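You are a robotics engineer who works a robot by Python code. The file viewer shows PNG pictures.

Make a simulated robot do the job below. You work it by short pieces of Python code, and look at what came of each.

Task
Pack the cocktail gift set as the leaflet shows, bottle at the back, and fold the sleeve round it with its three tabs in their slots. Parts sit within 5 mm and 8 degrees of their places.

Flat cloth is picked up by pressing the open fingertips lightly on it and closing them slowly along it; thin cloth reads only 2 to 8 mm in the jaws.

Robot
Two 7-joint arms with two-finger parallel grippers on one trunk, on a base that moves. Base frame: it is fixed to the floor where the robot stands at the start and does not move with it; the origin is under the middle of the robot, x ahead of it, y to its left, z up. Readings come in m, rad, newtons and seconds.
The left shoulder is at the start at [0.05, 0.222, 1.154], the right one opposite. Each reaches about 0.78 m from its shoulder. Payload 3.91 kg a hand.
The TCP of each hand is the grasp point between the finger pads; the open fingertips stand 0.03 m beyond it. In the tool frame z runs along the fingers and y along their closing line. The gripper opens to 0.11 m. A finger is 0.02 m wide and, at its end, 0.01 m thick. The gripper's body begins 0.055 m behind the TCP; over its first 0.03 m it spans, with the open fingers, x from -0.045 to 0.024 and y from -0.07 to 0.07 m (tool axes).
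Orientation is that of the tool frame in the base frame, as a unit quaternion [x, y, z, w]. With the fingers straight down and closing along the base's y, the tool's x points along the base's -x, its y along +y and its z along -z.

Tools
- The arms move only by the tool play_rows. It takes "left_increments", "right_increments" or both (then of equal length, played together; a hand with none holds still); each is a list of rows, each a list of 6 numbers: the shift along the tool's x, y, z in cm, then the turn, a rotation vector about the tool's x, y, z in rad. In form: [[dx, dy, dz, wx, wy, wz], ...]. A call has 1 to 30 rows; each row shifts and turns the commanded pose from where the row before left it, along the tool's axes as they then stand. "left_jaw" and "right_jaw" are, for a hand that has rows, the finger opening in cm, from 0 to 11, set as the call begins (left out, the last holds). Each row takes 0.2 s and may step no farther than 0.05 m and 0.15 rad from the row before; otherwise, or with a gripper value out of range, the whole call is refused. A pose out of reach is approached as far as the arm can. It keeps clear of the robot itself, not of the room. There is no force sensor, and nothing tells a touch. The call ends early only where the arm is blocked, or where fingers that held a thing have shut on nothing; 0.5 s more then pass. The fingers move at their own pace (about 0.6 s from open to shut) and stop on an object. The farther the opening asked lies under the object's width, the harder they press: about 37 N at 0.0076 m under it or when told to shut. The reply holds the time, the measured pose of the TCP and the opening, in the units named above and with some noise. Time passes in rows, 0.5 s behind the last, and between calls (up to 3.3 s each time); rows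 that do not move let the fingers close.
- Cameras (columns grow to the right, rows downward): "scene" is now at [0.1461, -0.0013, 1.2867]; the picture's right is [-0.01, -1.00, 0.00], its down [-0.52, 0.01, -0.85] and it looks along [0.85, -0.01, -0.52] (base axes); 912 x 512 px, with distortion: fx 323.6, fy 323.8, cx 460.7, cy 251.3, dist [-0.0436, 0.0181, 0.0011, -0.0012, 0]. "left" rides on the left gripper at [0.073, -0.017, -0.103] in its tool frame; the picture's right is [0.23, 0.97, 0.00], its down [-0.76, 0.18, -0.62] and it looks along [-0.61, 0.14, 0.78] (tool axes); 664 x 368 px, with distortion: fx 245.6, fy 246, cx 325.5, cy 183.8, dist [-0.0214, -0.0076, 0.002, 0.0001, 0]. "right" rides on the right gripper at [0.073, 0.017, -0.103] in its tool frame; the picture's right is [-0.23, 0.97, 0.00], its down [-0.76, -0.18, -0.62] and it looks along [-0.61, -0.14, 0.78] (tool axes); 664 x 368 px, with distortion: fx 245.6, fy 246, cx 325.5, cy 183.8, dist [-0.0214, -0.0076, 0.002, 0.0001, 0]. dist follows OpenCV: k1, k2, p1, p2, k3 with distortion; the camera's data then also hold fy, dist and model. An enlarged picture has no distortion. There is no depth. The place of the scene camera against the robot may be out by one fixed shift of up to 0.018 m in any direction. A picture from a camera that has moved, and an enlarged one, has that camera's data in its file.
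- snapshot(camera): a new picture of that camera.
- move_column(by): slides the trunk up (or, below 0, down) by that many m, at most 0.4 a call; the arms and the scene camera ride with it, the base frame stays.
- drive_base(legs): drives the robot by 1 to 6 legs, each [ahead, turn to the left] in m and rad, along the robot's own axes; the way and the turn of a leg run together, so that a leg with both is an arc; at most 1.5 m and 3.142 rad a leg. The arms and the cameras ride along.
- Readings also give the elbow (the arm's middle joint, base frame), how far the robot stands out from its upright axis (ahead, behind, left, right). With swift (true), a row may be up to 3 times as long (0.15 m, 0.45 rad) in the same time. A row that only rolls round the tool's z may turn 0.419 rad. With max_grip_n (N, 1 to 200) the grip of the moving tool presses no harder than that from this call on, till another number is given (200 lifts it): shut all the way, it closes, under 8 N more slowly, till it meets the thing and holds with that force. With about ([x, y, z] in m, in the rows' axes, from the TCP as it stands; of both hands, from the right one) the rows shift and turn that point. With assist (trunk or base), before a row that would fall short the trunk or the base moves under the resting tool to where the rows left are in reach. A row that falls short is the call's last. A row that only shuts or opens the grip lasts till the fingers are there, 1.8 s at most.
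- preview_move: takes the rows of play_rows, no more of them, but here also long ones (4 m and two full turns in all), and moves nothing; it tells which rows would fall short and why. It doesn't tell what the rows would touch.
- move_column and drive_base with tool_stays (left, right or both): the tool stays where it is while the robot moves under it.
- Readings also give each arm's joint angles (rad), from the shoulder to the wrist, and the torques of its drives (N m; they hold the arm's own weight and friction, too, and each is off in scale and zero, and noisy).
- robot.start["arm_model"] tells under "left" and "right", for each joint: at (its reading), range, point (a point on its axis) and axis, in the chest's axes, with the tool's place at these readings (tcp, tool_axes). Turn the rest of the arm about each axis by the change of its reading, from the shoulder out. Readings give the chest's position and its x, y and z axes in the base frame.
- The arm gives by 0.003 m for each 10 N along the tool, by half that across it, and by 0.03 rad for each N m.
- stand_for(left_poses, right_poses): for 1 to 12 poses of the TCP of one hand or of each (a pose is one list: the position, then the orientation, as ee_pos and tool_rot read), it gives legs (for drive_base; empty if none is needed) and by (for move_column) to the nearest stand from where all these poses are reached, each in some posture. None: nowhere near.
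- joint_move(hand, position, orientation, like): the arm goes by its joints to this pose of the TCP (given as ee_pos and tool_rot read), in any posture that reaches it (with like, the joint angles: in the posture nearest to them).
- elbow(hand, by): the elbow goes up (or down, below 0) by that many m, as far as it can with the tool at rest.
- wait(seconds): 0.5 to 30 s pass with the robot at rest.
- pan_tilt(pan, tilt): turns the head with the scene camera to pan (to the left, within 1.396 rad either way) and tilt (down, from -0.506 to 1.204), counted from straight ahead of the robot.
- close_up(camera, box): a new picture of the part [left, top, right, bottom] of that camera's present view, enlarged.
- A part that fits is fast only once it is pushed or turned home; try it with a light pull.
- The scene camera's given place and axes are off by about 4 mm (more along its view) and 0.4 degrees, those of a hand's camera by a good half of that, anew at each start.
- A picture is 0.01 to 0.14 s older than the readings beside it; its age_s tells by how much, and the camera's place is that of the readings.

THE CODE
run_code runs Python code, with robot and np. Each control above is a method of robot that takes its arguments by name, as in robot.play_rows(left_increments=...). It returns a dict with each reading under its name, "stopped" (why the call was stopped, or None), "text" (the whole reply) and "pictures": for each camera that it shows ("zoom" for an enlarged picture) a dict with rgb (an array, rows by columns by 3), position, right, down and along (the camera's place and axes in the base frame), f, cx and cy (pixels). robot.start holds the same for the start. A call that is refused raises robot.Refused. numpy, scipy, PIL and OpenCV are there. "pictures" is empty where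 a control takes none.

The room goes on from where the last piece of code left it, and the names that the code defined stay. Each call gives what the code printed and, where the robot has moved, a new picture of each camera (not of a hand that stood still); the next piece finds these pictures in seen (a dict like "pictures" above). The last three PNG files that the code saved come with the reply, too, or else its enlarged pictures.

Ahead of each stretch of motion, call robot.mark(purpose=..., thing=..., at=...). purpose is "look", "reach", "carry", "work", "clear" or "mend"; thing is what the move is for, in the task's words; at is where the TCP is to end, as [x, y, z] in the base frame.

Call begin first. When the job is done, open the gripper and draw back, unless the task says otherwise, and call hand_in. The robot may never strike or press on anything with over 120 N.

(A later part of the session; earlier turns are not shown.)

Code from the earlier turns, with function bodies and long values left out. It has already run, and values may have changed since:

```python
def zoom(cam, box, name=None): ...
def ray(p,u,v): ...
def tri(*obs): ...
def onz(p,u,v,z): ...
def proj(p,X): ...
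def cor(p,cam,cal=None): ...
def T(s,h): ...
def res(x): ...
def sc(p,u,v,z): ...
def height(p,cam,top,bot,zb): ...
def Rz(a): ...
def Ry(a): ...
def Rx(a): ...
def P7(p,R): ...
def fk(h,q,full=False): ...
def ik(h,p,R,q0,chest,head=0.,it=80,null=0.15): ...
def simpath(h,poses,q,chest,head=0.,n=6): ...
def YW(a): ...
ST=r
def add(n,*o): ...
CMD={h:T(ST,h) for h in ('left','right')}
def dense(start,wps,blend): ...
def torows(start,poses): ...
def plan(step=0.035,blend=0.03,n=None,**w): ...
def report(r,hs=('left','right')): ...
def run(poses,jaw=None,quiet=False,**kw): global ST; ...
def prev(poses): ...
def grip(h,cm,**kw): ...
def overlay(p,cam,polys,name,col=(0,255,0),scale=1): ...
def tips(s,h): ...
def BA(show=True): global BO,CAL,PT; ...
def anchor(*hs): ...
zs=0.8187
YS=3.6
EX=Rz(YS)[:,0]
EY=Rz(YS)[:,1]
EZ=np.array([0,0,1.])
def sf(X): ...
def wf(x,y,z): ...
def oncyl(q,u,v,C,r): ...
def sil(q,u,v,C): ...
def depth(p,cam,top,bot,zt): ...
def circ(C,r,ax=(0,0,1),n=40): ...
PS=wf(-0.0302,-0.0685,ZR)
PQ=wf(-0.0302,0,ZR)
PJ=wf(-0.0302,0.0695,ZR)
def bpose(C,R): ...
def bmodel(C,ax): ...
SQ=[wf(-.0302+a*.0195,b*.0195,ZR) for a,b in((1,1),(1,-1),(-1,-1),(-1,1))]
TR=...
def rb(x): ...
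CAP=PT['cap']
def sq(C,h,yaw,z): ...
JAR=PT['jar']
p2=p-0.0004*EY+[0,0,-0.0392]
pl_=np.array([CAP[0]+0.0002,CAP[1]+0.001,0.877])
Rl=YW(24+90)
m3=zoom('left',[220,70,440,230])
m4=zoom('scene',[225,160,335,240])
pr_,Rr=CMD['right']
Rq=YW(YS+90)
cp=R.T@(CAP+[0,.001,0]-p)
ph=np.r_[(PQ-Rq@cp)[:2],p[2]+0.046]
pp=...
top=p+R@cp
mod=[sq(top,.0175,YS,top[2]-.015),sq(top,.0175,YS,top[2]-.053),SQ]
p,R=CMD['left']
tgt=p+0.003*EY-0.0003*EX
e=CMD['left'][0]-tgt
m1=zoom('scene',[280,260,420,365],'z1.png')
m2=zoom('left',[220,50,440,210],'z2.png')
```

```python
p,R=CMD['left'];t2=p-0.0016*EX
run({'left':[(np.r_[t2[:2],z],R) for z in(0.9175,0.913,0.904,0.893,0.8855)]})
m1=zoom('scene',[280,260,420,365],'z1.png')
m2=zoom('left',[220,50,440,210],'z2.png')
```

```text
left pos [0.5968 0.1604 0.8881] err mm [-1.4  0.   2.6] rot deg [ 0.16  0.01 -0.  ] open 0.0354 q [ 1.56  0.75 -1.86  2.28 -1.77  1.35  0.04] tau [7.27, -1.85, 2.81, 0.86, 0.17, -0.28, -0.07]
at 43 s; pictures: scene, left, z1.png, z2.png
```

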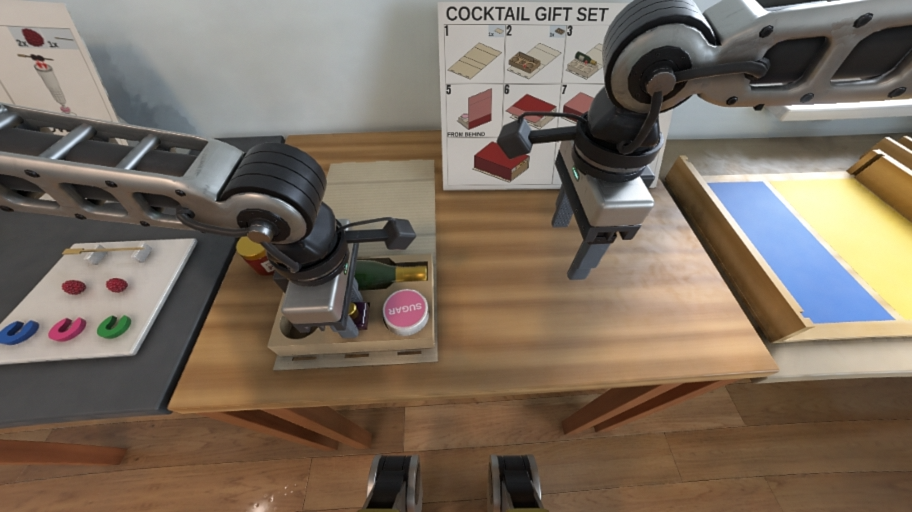

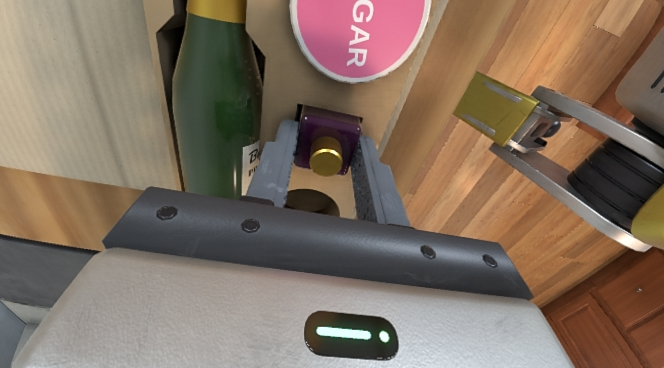

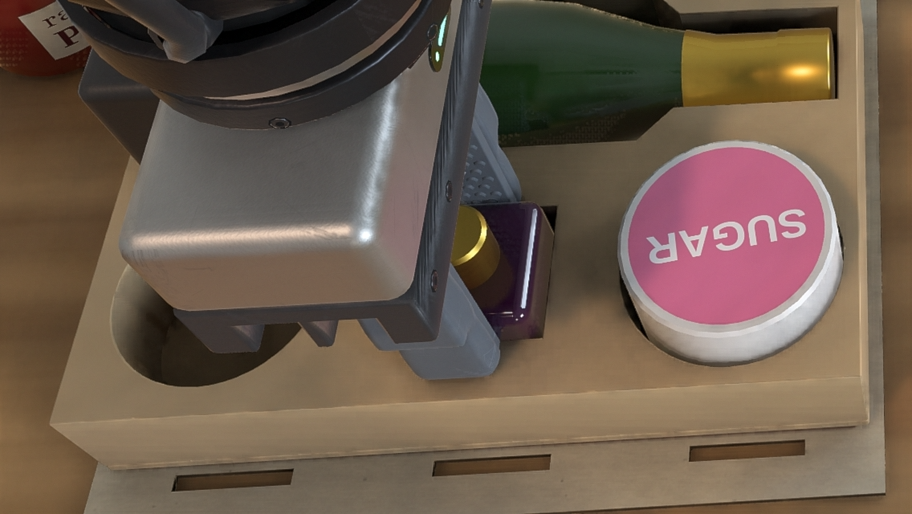

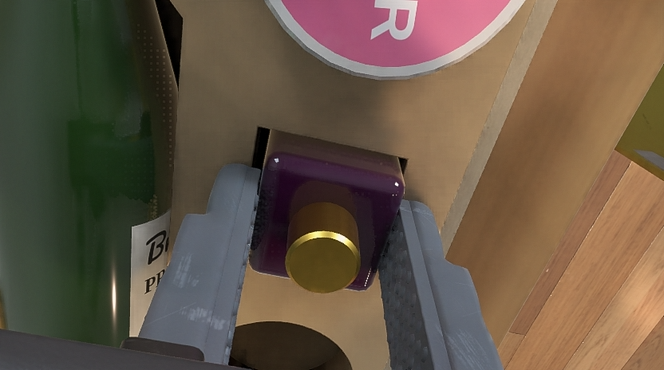

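```python
p,R=CMD['left']
robot.mark(purpose="clear",thing="purple bottle",at=(p+[0,0,.03]).tolist())
run({'left':[(p+[0,0,.003],R)]},jaw={'left':4.8})
anchor('left');p,R=CMD['left']
run(plan(left=[(p+[0,0,.032],R)],n=2),quiet=True)
pj=np.array([0.7095,0.3285,0.8905]);Rj=YW(80)
robot.mark(purpose="reach",thing="jar",at=pj.tolist())
run(plan(left=[([0.64,0.22,0.94],YW(88)),(pj+[0,0,.05],Rj),(pj+[0,0,.022],Rj)],blend=.015),jaw={'left':7.2})
m3=zoom('left',[220,50,440,210]);overlay(m3,'left',[circ(JAR,.025),circ(np.r_[JAR[:2],.817],.025)]+tips(ST,'left'),'z2.png',scale=1.4)
m1=zoom('scene',[215,195,455,375]);overlay(m1,'scene',[circ(JAR,.025),circ(PJ,.0275)]+tips(ST,'left'),'z1.png')
```

```text
left pos [0.5968 0.1602 0.8881] err mm [-1.4 -0.2 -0.4] rot deg [ 0.16  0.01 -0.  ] open 0.0474 q [ 1.57  0.75 -1.86  2.28 -1.77  1.35  0.04] tau [8.25, -0.56, 3.86, 1.29, 0.13, -0.09, -0.1]
left pos [0.709  0.3306 0.9142] err mm [-0.5  2.1  1.7] rot deg [-0.32  0.03 -0.3 ] open 0.0726 q [ 1.66  1.11 -1.84  1.86 -1.59  1.37 -1.  ] tau [8.85, -2.14, 5.15, 0.4, 0.06, -0.12, -0.03]
at 46 s; pictures: scene, left, z2.png, z1.png
```

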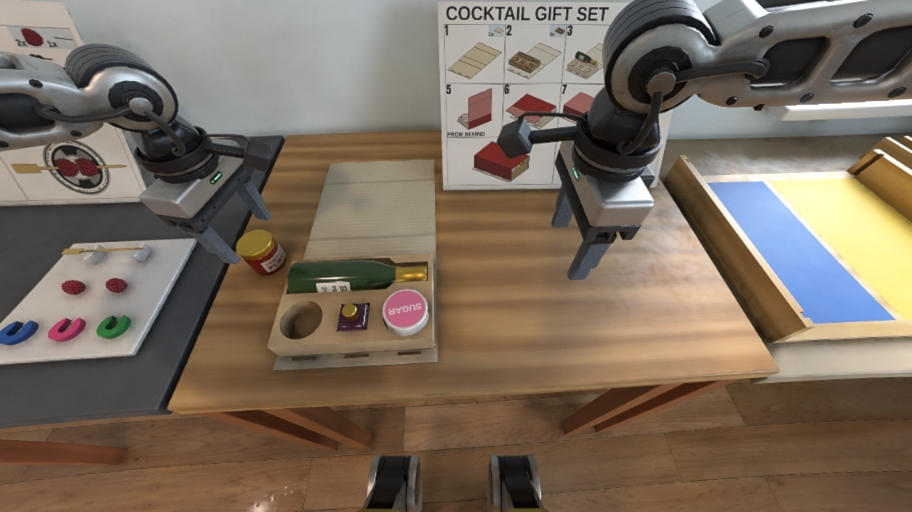

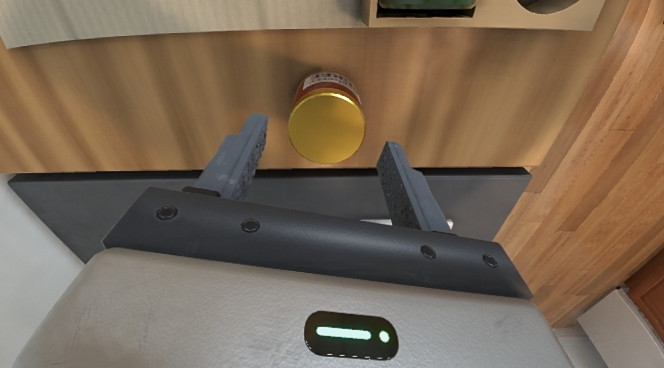

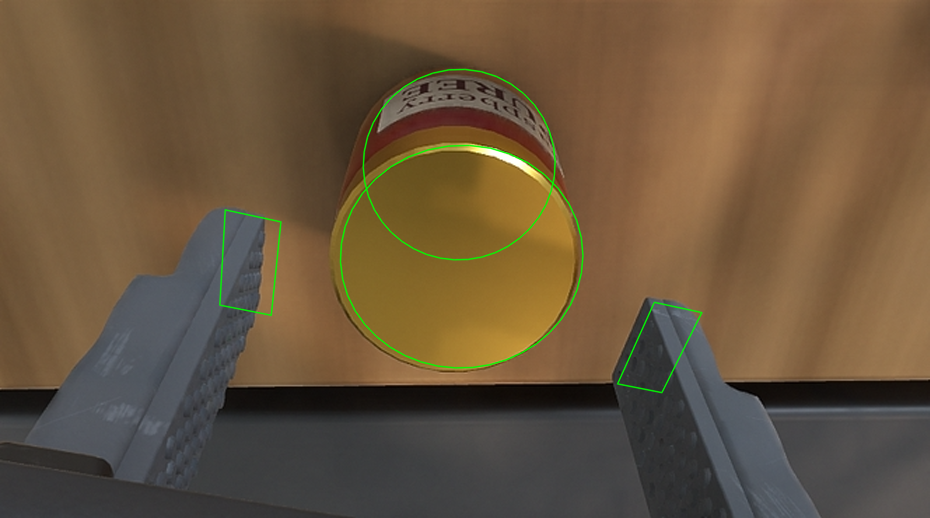

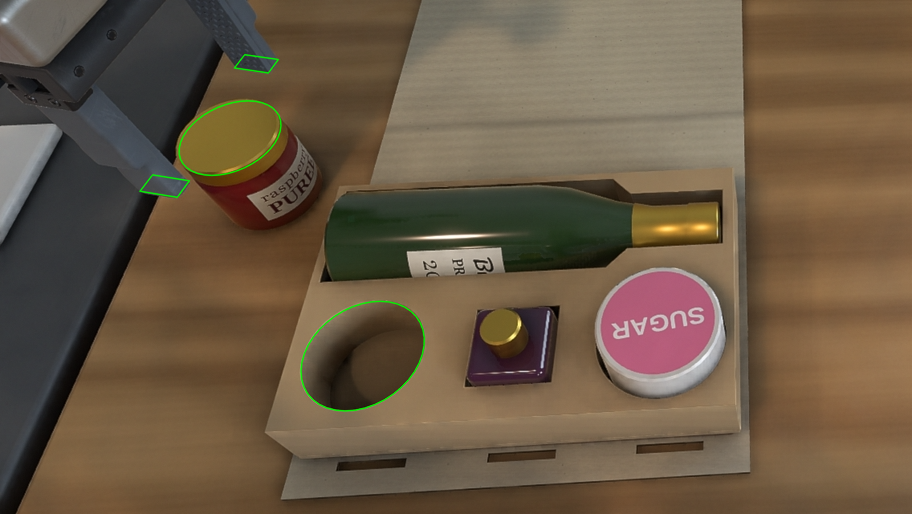

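```python
n1=zoom('left',[0,0,220,110]);
EL=[wf(x,.108,zs) for x in(-.084,.0705,.132,.271,.335)]+[wf(.335,-.108,zs),wf(-.084,-.108,zs)]
overlay(n1,'left',[EL[2:5]+[wf(.335,.05,zs)]],'z1.png',scale=1.4)
n2=zoom('scene',[295,145,455,265]);overlay(n2,'scene',[EL],'z2.png')
print(n1['position'])
```

```text
[0.714  0.2554 1.0181]
at 46 s; pictures: z1.png, z2.png
```

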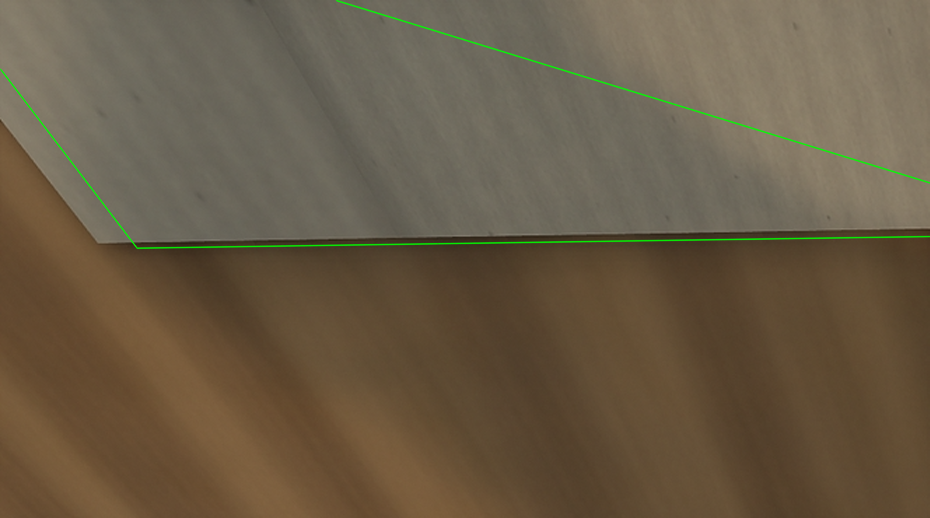

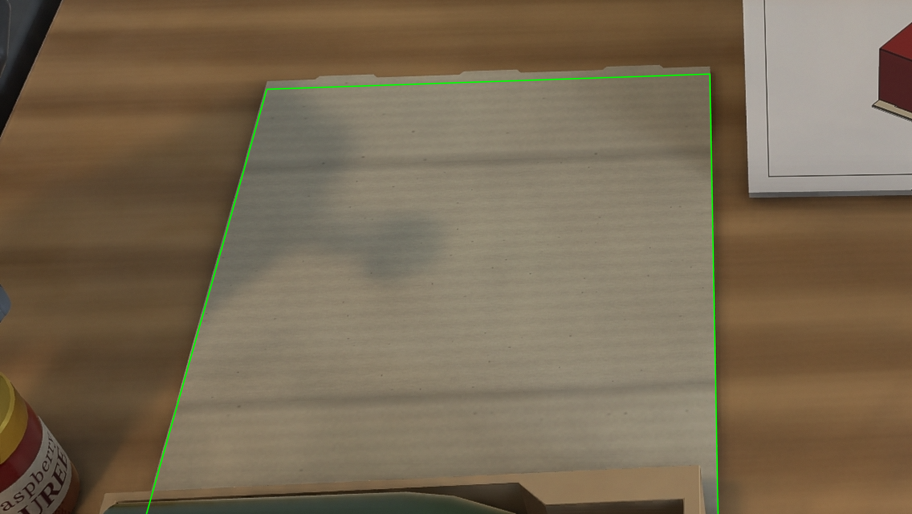

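```python
anchor('left');pj=np.array([0.7090,0.3285,0.8905])
run(plan(left=[(pj,Rj)],n=3))
grip('left',0,max_grip_n=20);G_j=ST
anchor('left');p,R=CMD['left'];Rq=YW(YS)
cj=R.T@(JAR+[0,.0005,0]-p);cj[1]=0;print(cj)
ph=np.r_[(PJ-Rq@cj)[:2],p[2]+0.046]
pp=plan(left=[(p+[-.003,-.002,.06],R),([0.65,0.285,0.962],YW(45)),(ph+[0.002,0.003,.025],YW(YS+3)),(ph,Rq)],blend=.02)
prev(pp)
robot.mark(purpose="carry",thing="jar",at=[PJ[0],PJ[1],0.897])
run(pp)
p,R=T(ST,'left');top=p+R@cj;print(top,sf(top))
mod=[circ(top,.0255),circ(top-.0545*EZ,.025),circ(PJ,.0275)]
m1=zoom('scene',[225,255,375,370]);overlay(m1,'scene',mod,'z1.png')
m2=zoom('left',[220,40,440,210]);overlay(m2,'left',mod+[SQ,TR],'z2.png',scale=1.4)
```

```text
left pos [0.711  0.3276 0.8887] err mm [ 2.  -0.9 -1.8] rot deg [0.25 0.06 0.34] open 0.0726 q [ 1.6   1.09 -1.86  1.85 -1.63  1.32 -0.97] tau [9.3, -0.98, 5.13, 0.4, 0.14, -0.06, -0.05]
left pos [0.7109 0.3275 0.8886] err mm [ 1.9 -1.  -1.9] rot deg [ 0.24 -0.1   0.34] open 0.0513 q [ 1.6   1.09 -1.86  1.85 -1.63  1.32 -0.97] tau [9.32, -0.84, 5.18, 0.54, 0.09, -0.14, -0.07]
[-0.0005  0.      0.0171]
every row is in reach
left pos [0.5923 0.2302 0.9362] err mm [-1.   0.1  1.6] rot deg [-0.01  0.34 -0.28] open 0.0512 q [ 1.7   1.06 -1.82  2.38 -1.62  1.43 -1.77] tau [7.57, -1.79, 4.34, 0.34, 0.19, -0.05, -0.02]
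[0.5927 0.2302 0.9191] [-0.0313  0.0697  0.1004]
at 52 s; pictures: scene, left, z1.png, z2.png
```

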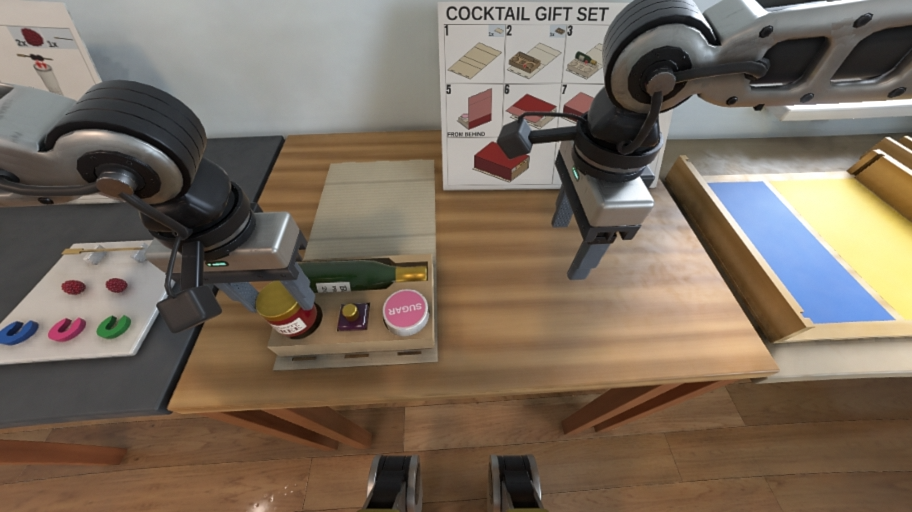

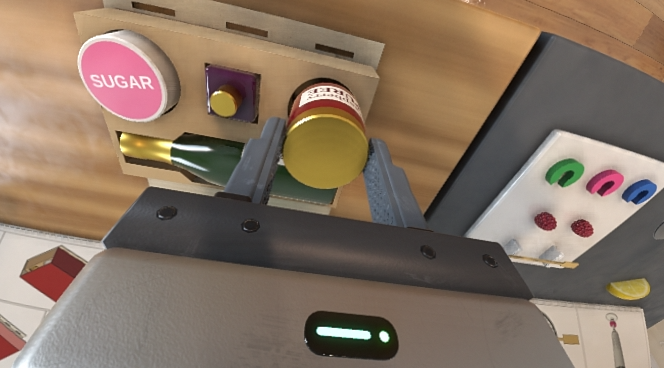

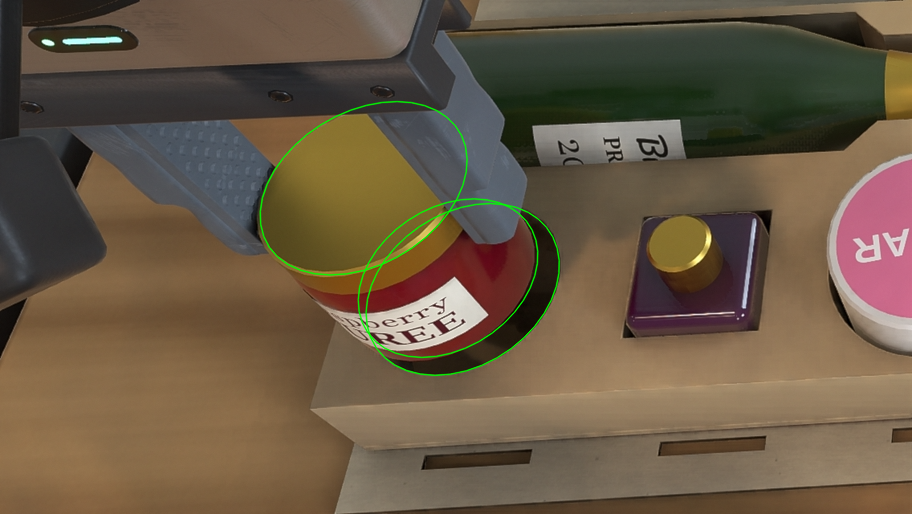

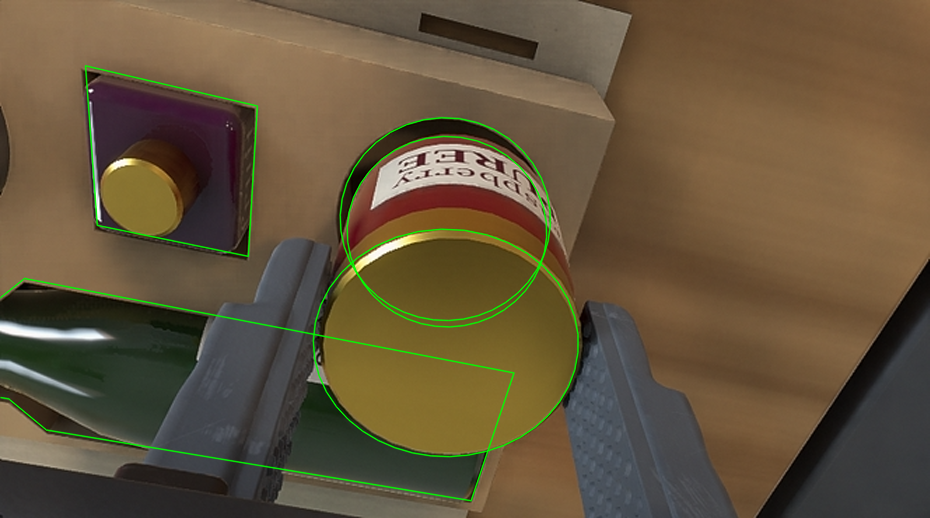

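```python
anchor('left');p,R=CMD['left'];t2=p+0.0005*EX
run({'left':[(np.r_[t2[:2],z],R) for z in(0.932,0.925,0.914,0.903,0.8958)]})
m1=zoom('scene',[225,255,375,370],'z1.png')
```

```text
left pos [0.5944 0.2309 0.8954] err mm [ 1.6  0.7 -0.4] rot deg [-0.12  0.11  0.23] open 0.0512 q [ 1.59  1.04 -1.88  2.35 -1.76  1.36 -1.76] tau [7.72, -1.37, 3.93, 1.4, 0.19, 0.19, -0.04]
at 54 s; pictures: scene, left, z1.png
```

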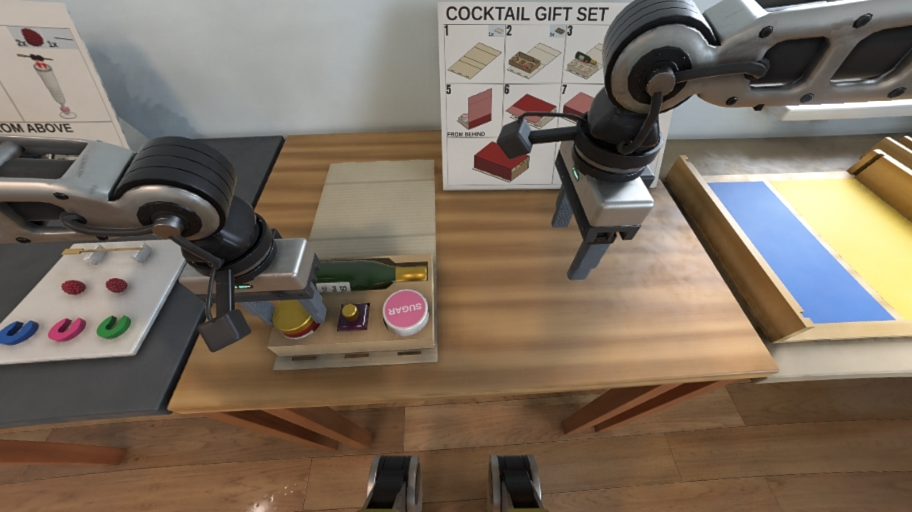

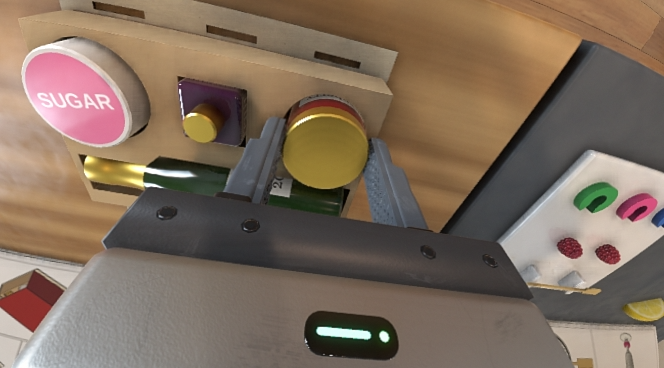

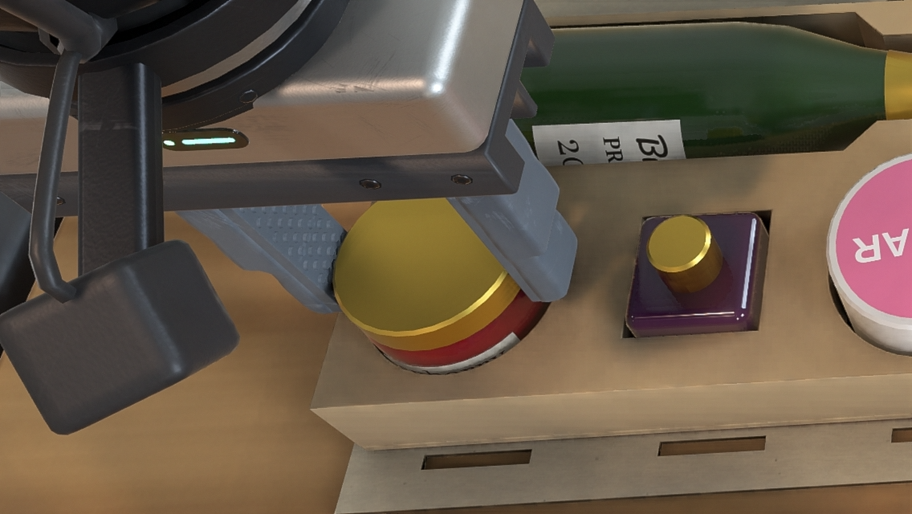

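```python
ZA=0.8195   # table in arm readings (estimate)
X1,X2,X3,X4=0.0705,0.134,0.275,0.340
YC=0.035
def RL(t): return Rz(YS)@Ry(t)@YW(90)
def padpose(xs,z,t,op,ys=YC):
    R=RL(t);return (wf(xs,ys,z)+op/2*R[:,1]-0.03*R[:,2],R)
print(RL(0))
def arc3(th,extra=0): return X3+(X4-X3)*np.cos(np.radians(th))-extra,ZA+(X4-X3)*np.sin(np.radians(th))
keys=[padpose(X4+.008,ZA+.02,2,.11),padpose(X4+.008,ZA,2,.11),padpose(*arc3(55),20,.11),padpose(arc3(70)[0]-.008,arc3(70)[1]-.022,20,0.002),padpose(X1,ZA+.25,0,0)]
print(robot.stand_for(left_poses=[P7(*k) for k in keys])['text'])
for bx,by,hd,cz in((0.36,0.02,-0.25,1.154),(0.35,0.02,-0.35,1.154),(0.33,0.02,-0.45,1.154)):
    print(bx,hd,cz);simpath('left',[([.7,.2,.95],YW(0))]+keys,ST['left_joint angles'],np.array([bx,by,cz]),hd)
print(ST['text'])
```

```text
[[ 0.0628 -0.998   0.    ]
 [-0.998  -0.0628  0.    ]
 [ 0.      0.     -1.    ]]
legs: [[0.0, -1.047]]
by: 0.0
0.36 -0.25 1.154
[0.92  0.216 0.871] err 0.0000 minm 0.22 m 0.62 j5 [ 1.42  0.92 -1.65  1.41 -1.6   1.38 -0.77] elb [0.71 0.39 1.12] wr [0.93 0.22 1.06]
[0.92  0.216 0.851] err 0.0000 minm 0.63 m 0.65 j5 [ 1.36  0.91 -1.62  1.38 -1.64  1.36 -0.77] elb [0.71 0.39 1.11] wr [0.93 0.22 1.04]
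[0.896 0.215 0.92 ] err 0.0000 minm 0.35 m 0.35 j5 [ 1.57  0.84 -1.76  1.23 -1.28  1.66 -0.88] elb [0.72 0.37 1.15] wr [0.96 0.22 1.1 ]
[0.924 0.216 0.887] err 0.0000 minm 0.37 m 0.39 j5 [ 1.51  0.72 -1.8   1.   -1.27  1.61 -1.01] elb [0.74 0.34 1.14] wr [0.99 0.22 1.07]
[0.696 0.202 1.1  ] err 0.0000 minm 0.19 m 0.19 j3 [ 2.21  1.26 -1.68  2.32 -1.09  1.79 -0.16] elb [0.62 0.47 1.22] wr [0.7  0.2  1.29]
0.35 -0.35 1.154
[0.92  0.216 0.871] err 0.0000 minm 0.18 m 0.63 j5 [ 1.39  1.07 -1.62  1.46 -1.61  1.38 -0.76] elb [0.71 0.39 1.12] wr [0.93 0.22 1.06]
[0.92  0.216 0.851] err 0.0000 minm 0.63 m 0.66 j5 [ 1.32  1.06 -1.58  1.44 -1.64  1.35 -0.77] elb [0.71 0.39 1.11] wr [0.93 0.22 1.04]
[0.896 0.215 0.92 ] err 0.0000 minm 0.34 m 0.34 j5 [ 1.55  0.99 -1.73  1.29 -1.31  1.67 -0.87] elb [0.72 0.37 1.15] wr [0.96 0.22 1.1 ]
[0.924 0.216 0.887] err 0.0000 minm 0.36 m 0.40 j5 [ 1.5   0.88 -1.78  1.08 -1.29  1.61 -0.99] elb [0.74 0.35 1.14] wr [0.99 0.22 1.07]
[0.696 0.202 1.1  ] err 0.0000 minm 0.12 m 0.12 j5 [ 2.16  1.41 -1.59  2.36 -1.09  1.88 -0.13] elb [0.63 0.46 1.19] wr [0.7  0.2  1.29]
0.33 -0.45 1.154
[0.92  0.216 0.871] err 0.0000 minm 0.18 m 0.64 j5 [ 1.36  1.19 -1.6   1.45 -1.6   1.37 -0.79] elb [0.7  0.39 1.13] wr [0.93 0.22 1.06]
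[0.92  0.216 0.851] err 0.0000 minm 0.64 m 0.67 j5 [ 1.28  1.17 -1.54  1.43 -1.62  1.34 -0.8 ] elb [0.7  0.38 1.12] wr [0.93 0.22 1.04]
[0.896 0.215 0.92 ] err 0.0000 minm 0.32 m 0.32 j5 [ 1.52  1.12 -1.68  1.28 -1.33  1.68 -0.9 ] elb [0.72 0.37 1.14] wr [0.96 0.22 1.1 ]
[0.924 0.216 0.887] err 0.0000 minm 0.34 m 0.39 j5 [ 1.48  1.   -1.76  1.06 -1.3   1.62 -1.02] elb [0.73 0.34 1.14] wr [0.99 0.22 1.07]
[0.696 0.202 1.1  ] err 0.0000 minm 0.04 m 0.04 j5 [ 2.    1.54 -1.41  2.35 -1.12  1.97 -0.15] elb [0.62 0.45 1.17] wr [0.7  0.2  1.29]
t: 53.7
left_ee_pos: [0.5944, 0.2309, 0.8954]
left_tool_rot: [-0.031, 1.0, -0.001, -0.004]
left_opening: 0.0512
left_joint angles: [1.59, 1.038, -1.878, 2.346, -1.763, 1.358, -1.758]
left_joint torques: [7.72, -1.37, 3.93, 1.4, 0.19, 0.19, -0.04]
left_elbow: [0.5075, 0.4998, 1.1499]
right_ee_pos: [0.6511, -0.1119, 0.9697]
right_tool_rot: [0.683, 0.73, 0.0, -0.001]
right_opening: 0.0676
right_joint angles: [1.836, 0.752, -1.847, 2.126, -1.452, 1.393, -0.298]
right_joint torques: [10.11, -1.65, 3.99, -0.81, 0.08, -0.04, -0.03]
right_elbow: [0.5667, -0.383, 1.2103]
left joints allow a turn about the tool's z of: [1.222, -4.712]
trunk travel left (down, up): [-0.396, 0.086]
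robot x, y, heading: [0.2929, 0.031, 0.002]
stands out: [0.417, 0.293, 0.532, 0.477]
chest position: [0.2911, 0.0285, 1.1529]
chest axes: [[1.0, 0.0026, 0.0], [-0.0026, 1.0, 0.0], [0.0, 0.0, 1.0]]
head pan, tilt: [0.0, 0.932]
at 54 s; pictures: scene
```

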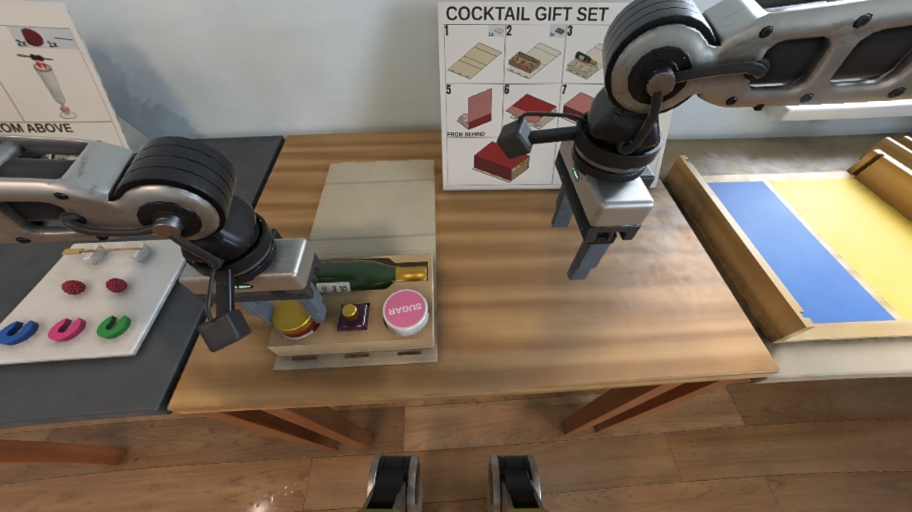

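```python
p,R=CMD['left']
robot.mark(purpose="clear",thing="jar",at=(p+[0,0,.045]).tolist())
grip('left',6.3,quiet=True)
run(plan(left=[(p+[0,0,.045],R)],n=2),quiet=True)
hov=padpose(X4+.010,ZA+.015,2,.11)
robot.mark(purpose="reach",thing="sleeve",at=hov[0].tolist())
r=robot.drive_base(legs=[[0.06,-0.25]]);print(r['stopped'],r['robot x, y, heading'],r['chest position'])
ST=robot.pan_tilt(pan=0.52,tilt=0.85);anchor('left','right')
pp=plan(left=[(hov[0]+[-.015,0,.04],Rz(YS)@Ry(2)@YW(84)),hov],blend=.02)
r=prev(pp)
if 'every row' in r['text']: run(pp,jaw={'left':11})
```

```text
None [0.3485, 0.0244, -0.242] [0.3495, 0.0221, 1.1531]
every row is in reach
left pos [0.9221 0.2167 0.8668] err mm [0.5 0.6 0.4] rot deg [-0.01 -0.14  0.21] open 0.11 q [ 1.5   0.87 -1.78  1.33 -1.53  1.33 -0.8 ] tau [11.67, -0.22, 4.8, 0.15, 0.08, -0.1, -0.02]
at 62 s; pictures: scene, right, left
```

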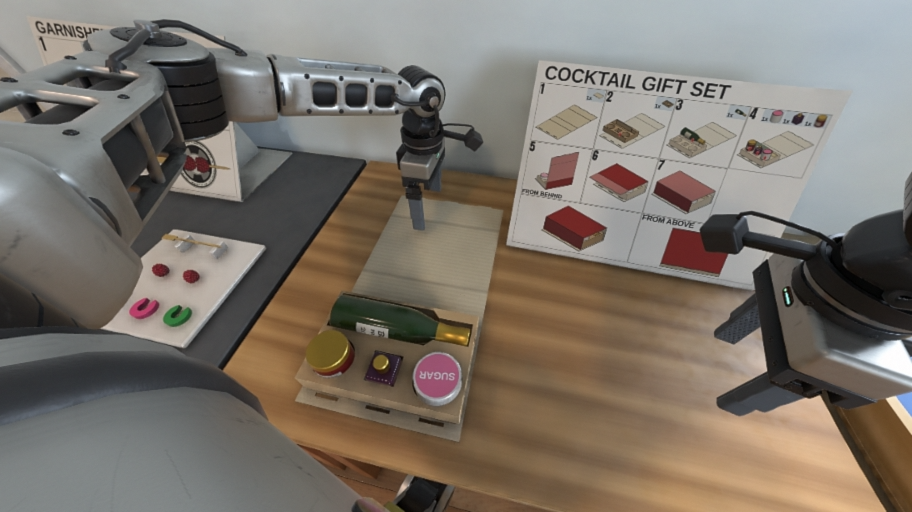

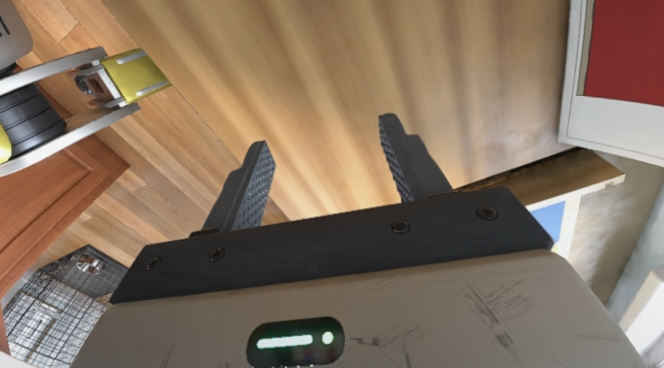

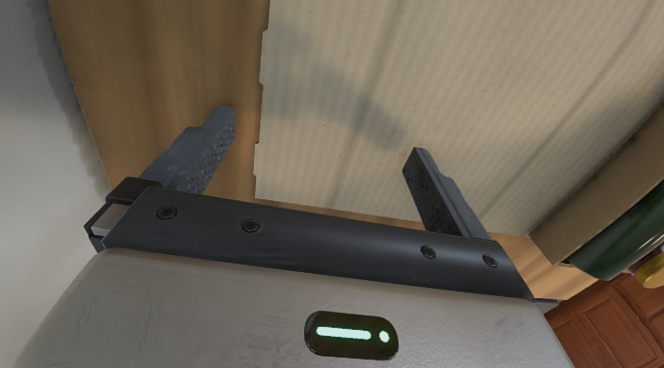

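```python
def flat(dx=0): return [[wf(x+dx,.108,zs),wf(x+dx,-.108,zs)] for x in(-.0843,X1,X2,X3,X4)]+[[wf(-.0843+dx,y,zs),wf(X4+dx,y,zs)] for y in(.108,-.108)]
o1=zoom('left',[190,60,440,225]);overlay(o1,'left',flat()[3:5]+[[wf(.2,.108,zs),wf(X4,.108,zs)]]+tips(ST,'left'),'z1.png',scale=1.4)
o2=zoom('scene',[340,160,520,310]);overlay(o2,'scene',flat()+tips(ST,'left'),'z2.png')
o3=zoom('scene',[280,280,500,450]);overlay(o3,'scene',flat()+[circ(PJ,.0275),circ(PS,.0305),SQ,TR],'z3.png')
```

```text
at 62 s; pictures: z1.png, z2.png, z3.png
```

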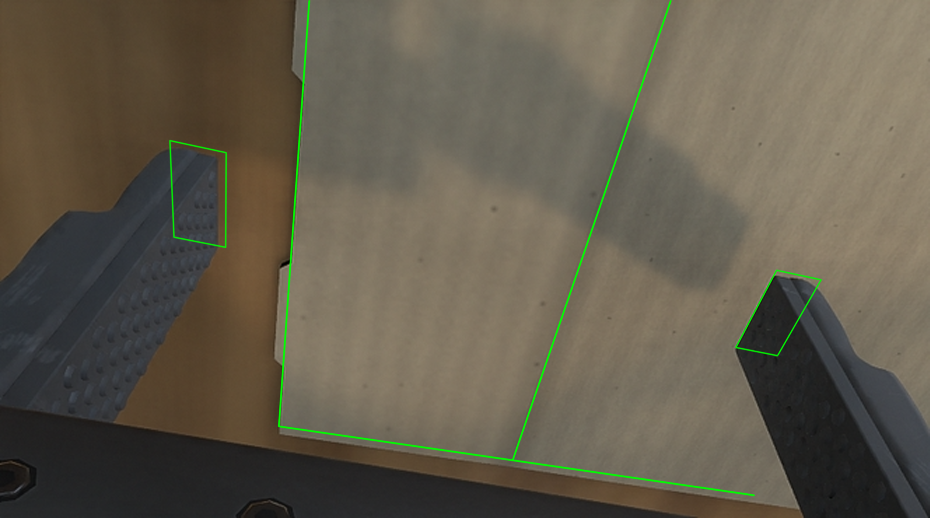

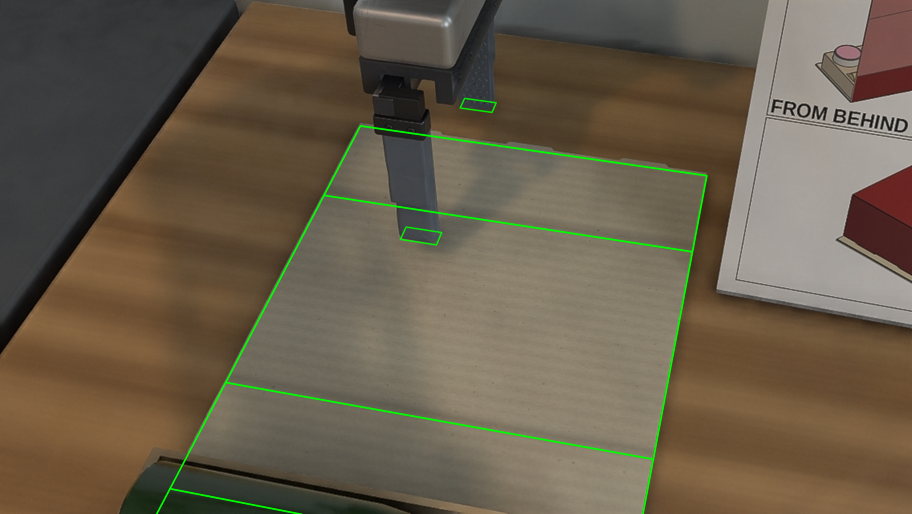

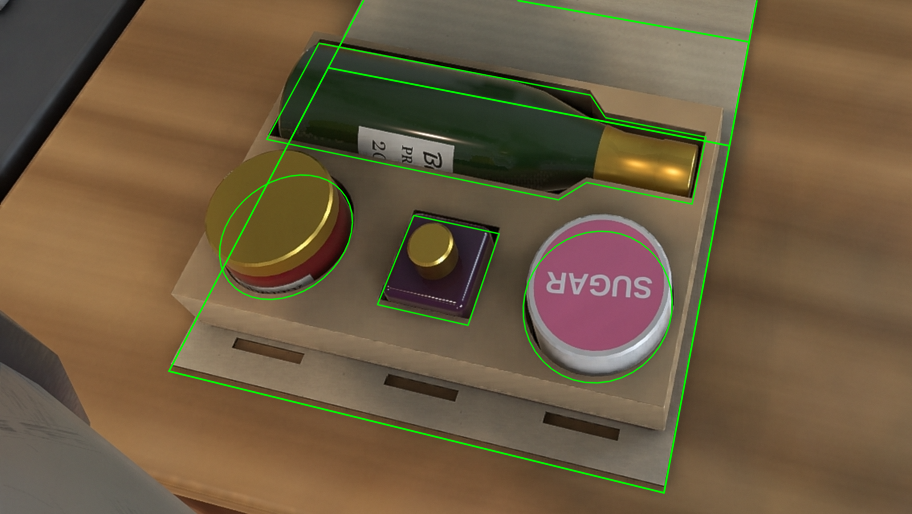

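```python
def padtip(s=None):
    s=s or ST;p,R=T(s,'left');X=p-s['left_opening']/2*R[:,1]+.03*R[:,2];return np.r_[sf(X)[:2],X[2]]
def force(s,s0,h='left'):
    P,RR,pts,axs=fk(h,s[h+'_joint angles'],True);J=np.cross(axs,P+.03*RR[:,2]-pts)
    dt=np.array(s[h+'_joint torques'])-s0[h+'_joint torques']
    return np.array(s['chest axes']).T@np.linalg.lstsq(J,dt,rcond=None)[0]
anchor('left');S_h=ST;print(padtip())
w=padpose(X4+.007,0.8185,2,.11)
robot.mark(purpose="reach",thing="sleeve",at=w[0].tolist())
run(plan(left=[w],n=4));print(padtip(),force(ST,S_h))
o1=zoom('left',[190,80,320,170],'z1.png');o2=zoom('scene',[390,170,470,235],'z2.png')
```

```text
[0.3506 0.0357 0.835 ]
left pos [0.9182 0.2162 0.8529] err mm [-0.4  0.2  2.5] rot deg [ 0.07 -0.21  0.13] open 0.11 q [ 1.48  0.86 -1.82  1.33 -1.53  1.28 -0.79] tau [11.44, -0.1, 4.63, 0.27, 0.22, -0.07, -0.04]
[0.3467 0.0354 0.8212] [-0.6015  0.1394 -0.0604]
at 63 s; pictures: scene, left, z1.png, z2.png
```

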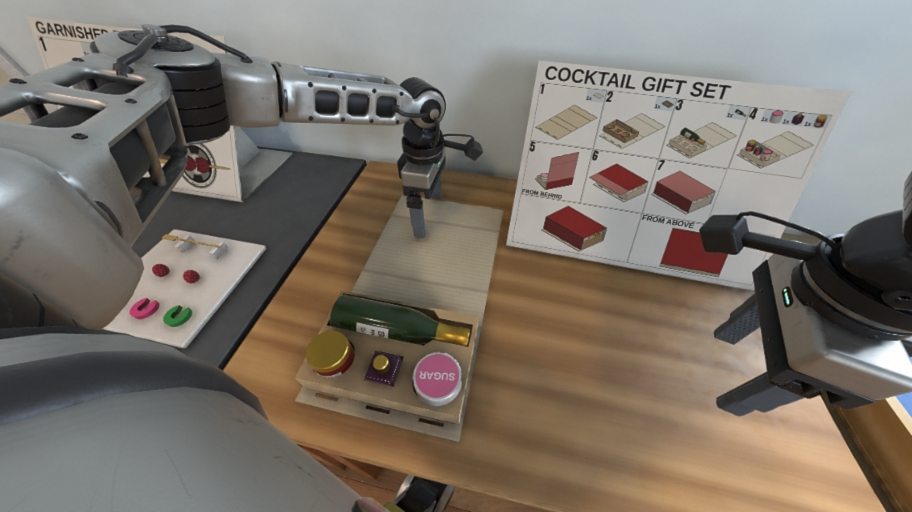

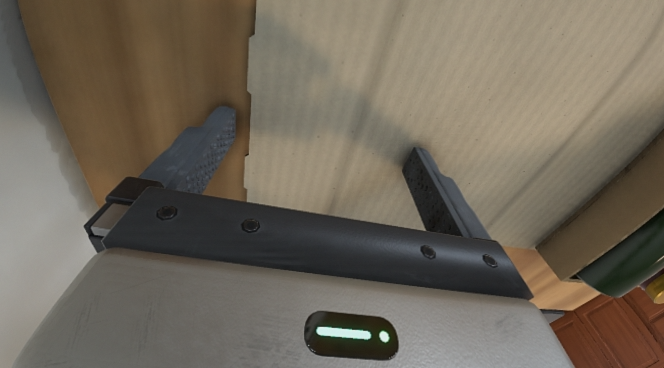

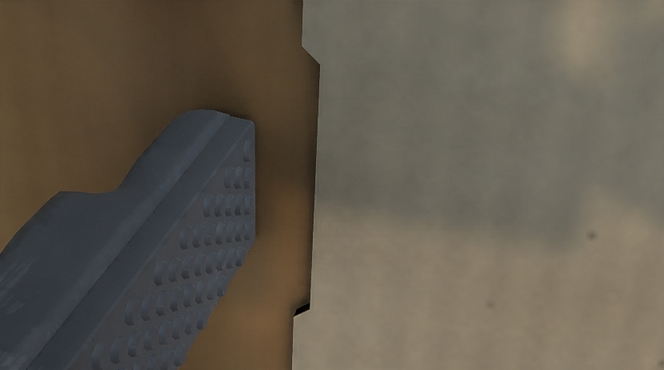

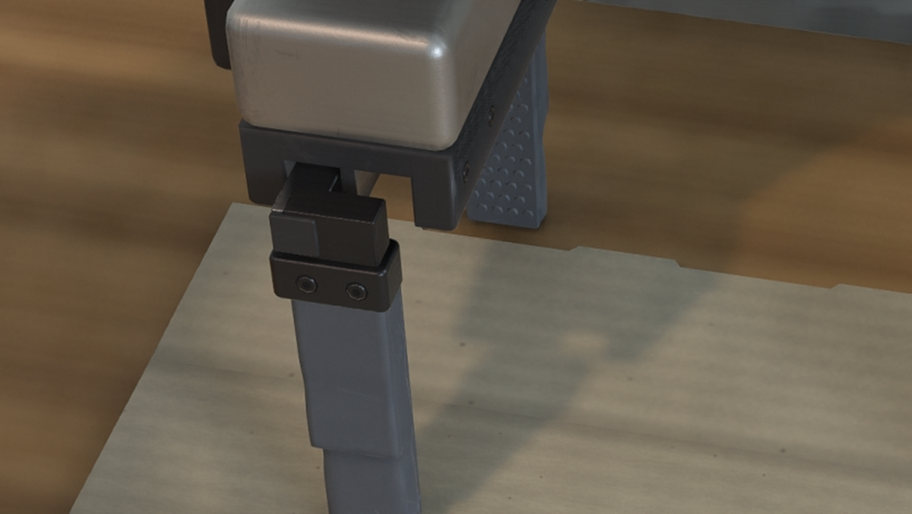

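```python
S_1=ST
run({'left':[padpose(X4+.004,0.8175,2,.11),padpose(X4+.003,0.816,2,.11)]});print(padtip(),force(ST,S_h))
o1=zoom('left',[190,80,320,170],'z1.png');o2=zoom('scene',[390,170,470,235],'z2.png')
```

```text
left pos [0.9158 0.2148 0.8511] err mm [ 1.2 -0.9  3.2] rot deg [-0.15 -0.79  0.21] open 0.11 q [ 1.48  0.87 -1.82  1.36 -1.54  1.27 -0.78] tau [8.22, -0.22, 2.79, 0.97, 0.78, 0.62, 0.01]
[0.3446 0.0341 0.8199] [-4.1844  0.1855 -4.4767]
at 63 s; pictures: scene, z1.png, z2.png
```

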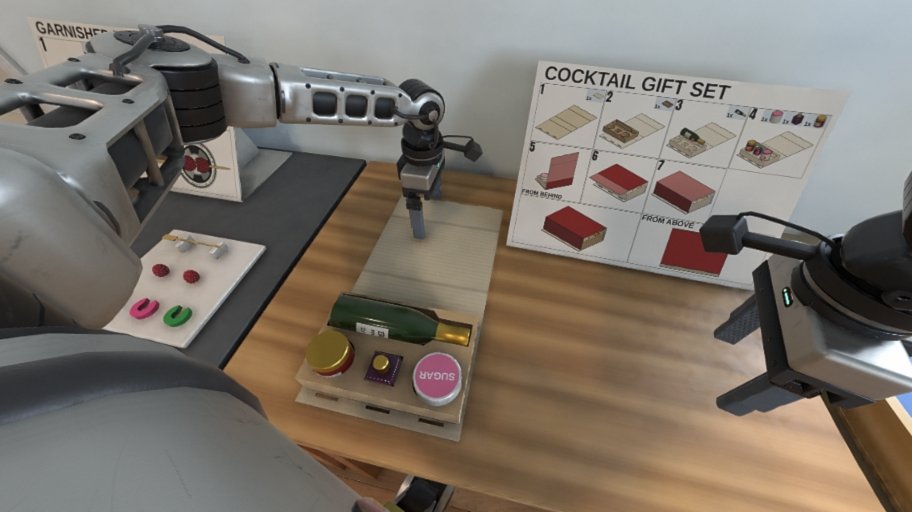

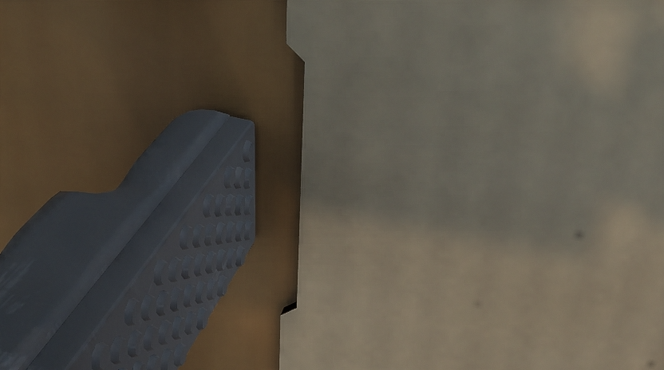

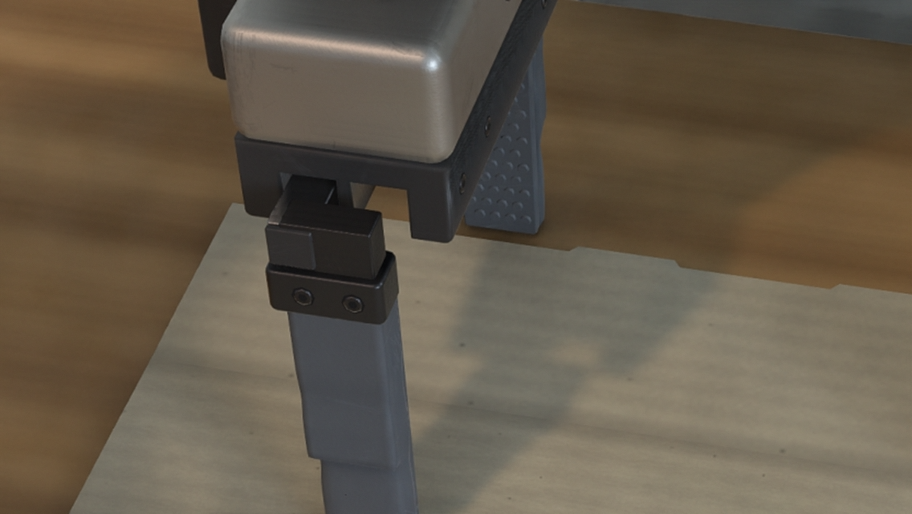

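```python
w=padpose(0.3335,0.8165,2.7,.11)
robot.mark(purpose="work",thing="sleeve",at=w[0].tolist())
run(plan(left=[w],n=4));print(padtip(),force(ST,S_h))
o1=zoom('left',[190,80,320,170],'z1.png');o2=zoom('scene',[390,170,470,235],'z2.png')
o3=zoom('scene',[280,280,500,450]);overlay(o3,'scene',flat()+[circ(PJ,.0275),circ(PS,.0305),SQ,TR],'z3.png')
```

```text
left pos [0.9077 0.2133 0.8529] err mm [ 2.2 -1.8  3.8] rot deg [ 0.02 -0.67 -0.03] open 0.11 q [ 1.49  0.89 -1.82  1.39 -1.54  1.28 -0.76] tau [8.25, -0.87, 3.15, 1.06, 1.17, 0.94, -0.13]
[0.3359 0.033  0.821 ] [-4.9971 -0.7393 -3.8606]
at 65 s; pictures: scene, left, z1.png, z2.png, z3.png
```

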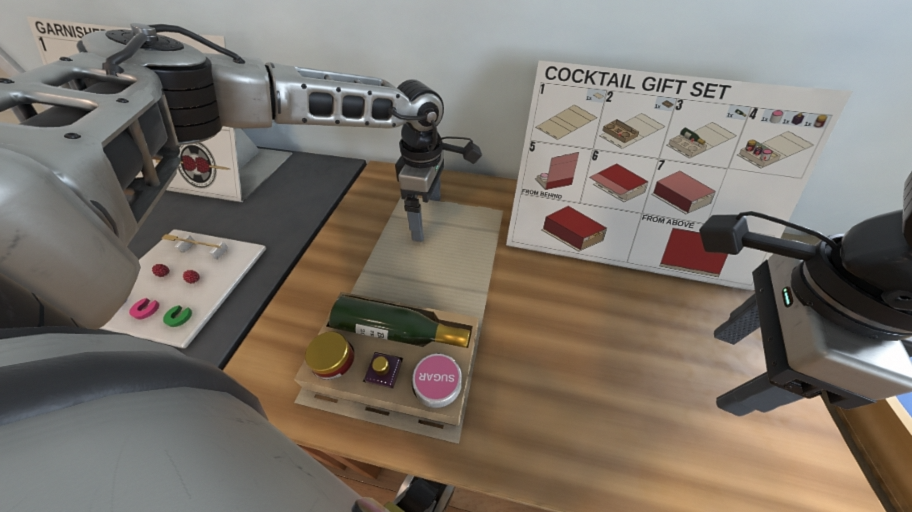

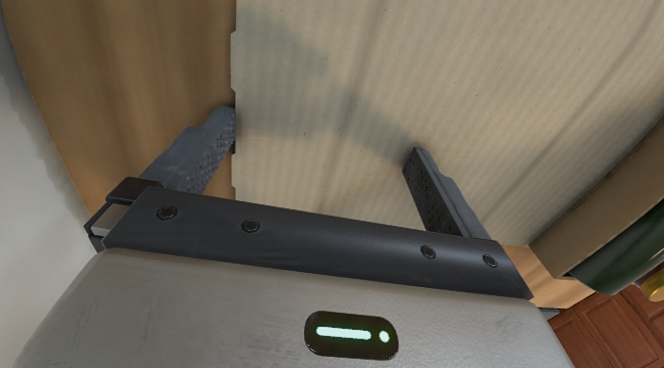

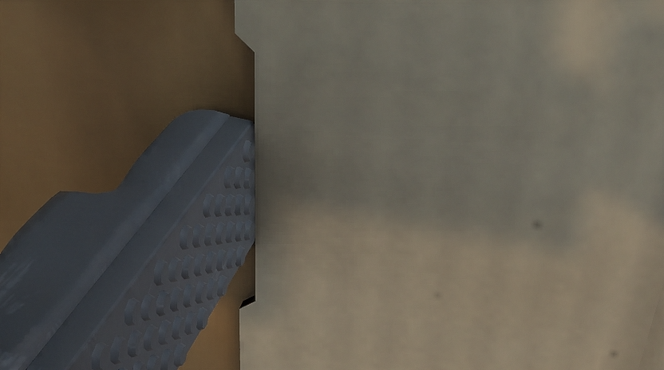

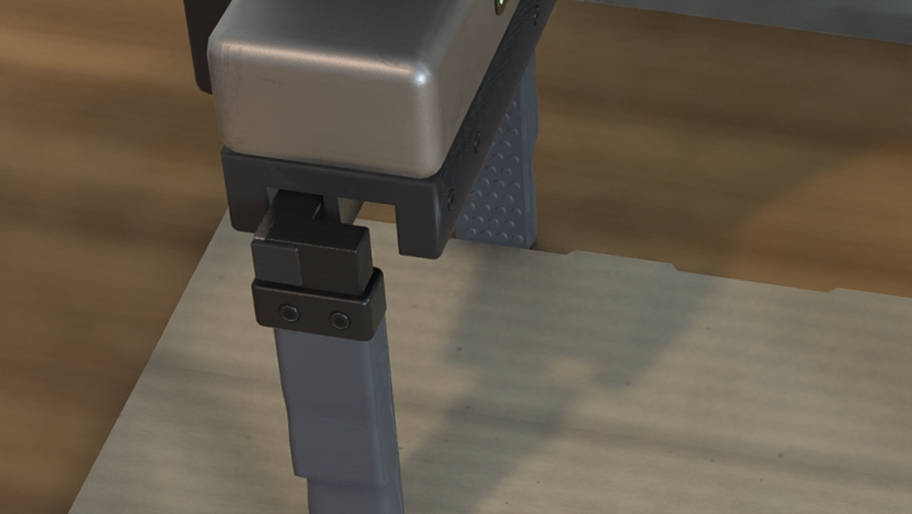

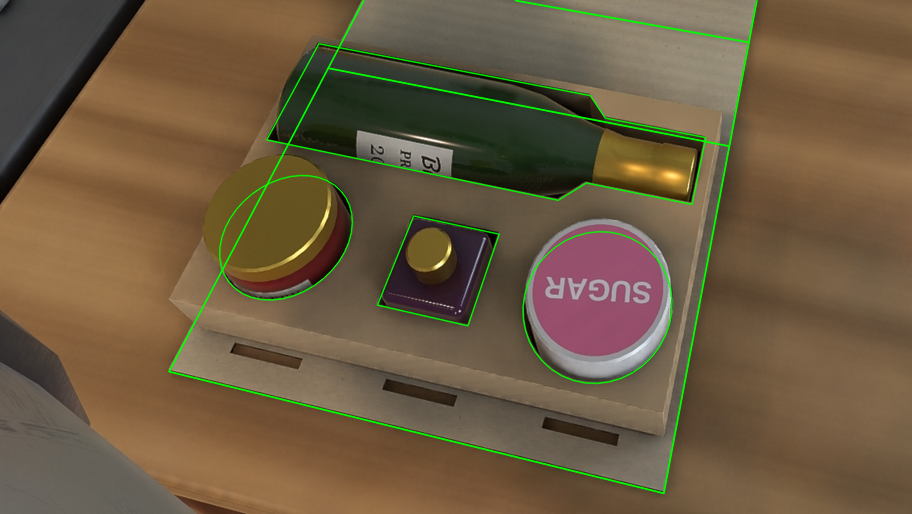

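```python
ps_=[]
for dz in (.002,.004,.0065,.0095,.013,.017,.0215,.026):
    h=max(0,dz-.003);th=np.arcsin(h/.065)
    ps_.append(padpose(0.3335-.065*(1-np.cos(th))-min(.0045,.27*dz),0.8165+dz,2.7,.11,ys=.0345))
robot.mark(purpose="work",thing="sleeve",at=ps_[-1][0].tolist())
run({'left':ps_});print(padtip(),force(ST,S_h))
o1=zoom('left',[190,80,320,170],'z1.png');o2=zoom('scene',[340,160,520,310]);overlay(o2,'scene',flat()+tips(ST,'left'),'z2.png')
o3=zoom('scene',[280,280,500,450]);overlay(o3,'scene',flat()+[circ(PJ,.0275),circ(PS,.0305),SQ,TR],'z3.png')
```

```text
left pos [0.8982 0.2139 0.8738] err mm [ 1.3 -0.2 -1.3] rot deg [ 0.16  0.14 -0.12] open 0.11 q [ 1.53  0.92 -1.8   1.46 -1.53  1.34 -0.74] tau [11.0, -0.46, 4.7, 1.09, 0.77, 0.54, -0.1]
[0.326  0.0342 0.8411] [-3.9403 -0.4357  1.3589]
at 67 s; pictures: scene, left, z1.png, z2.png, z3.png
```

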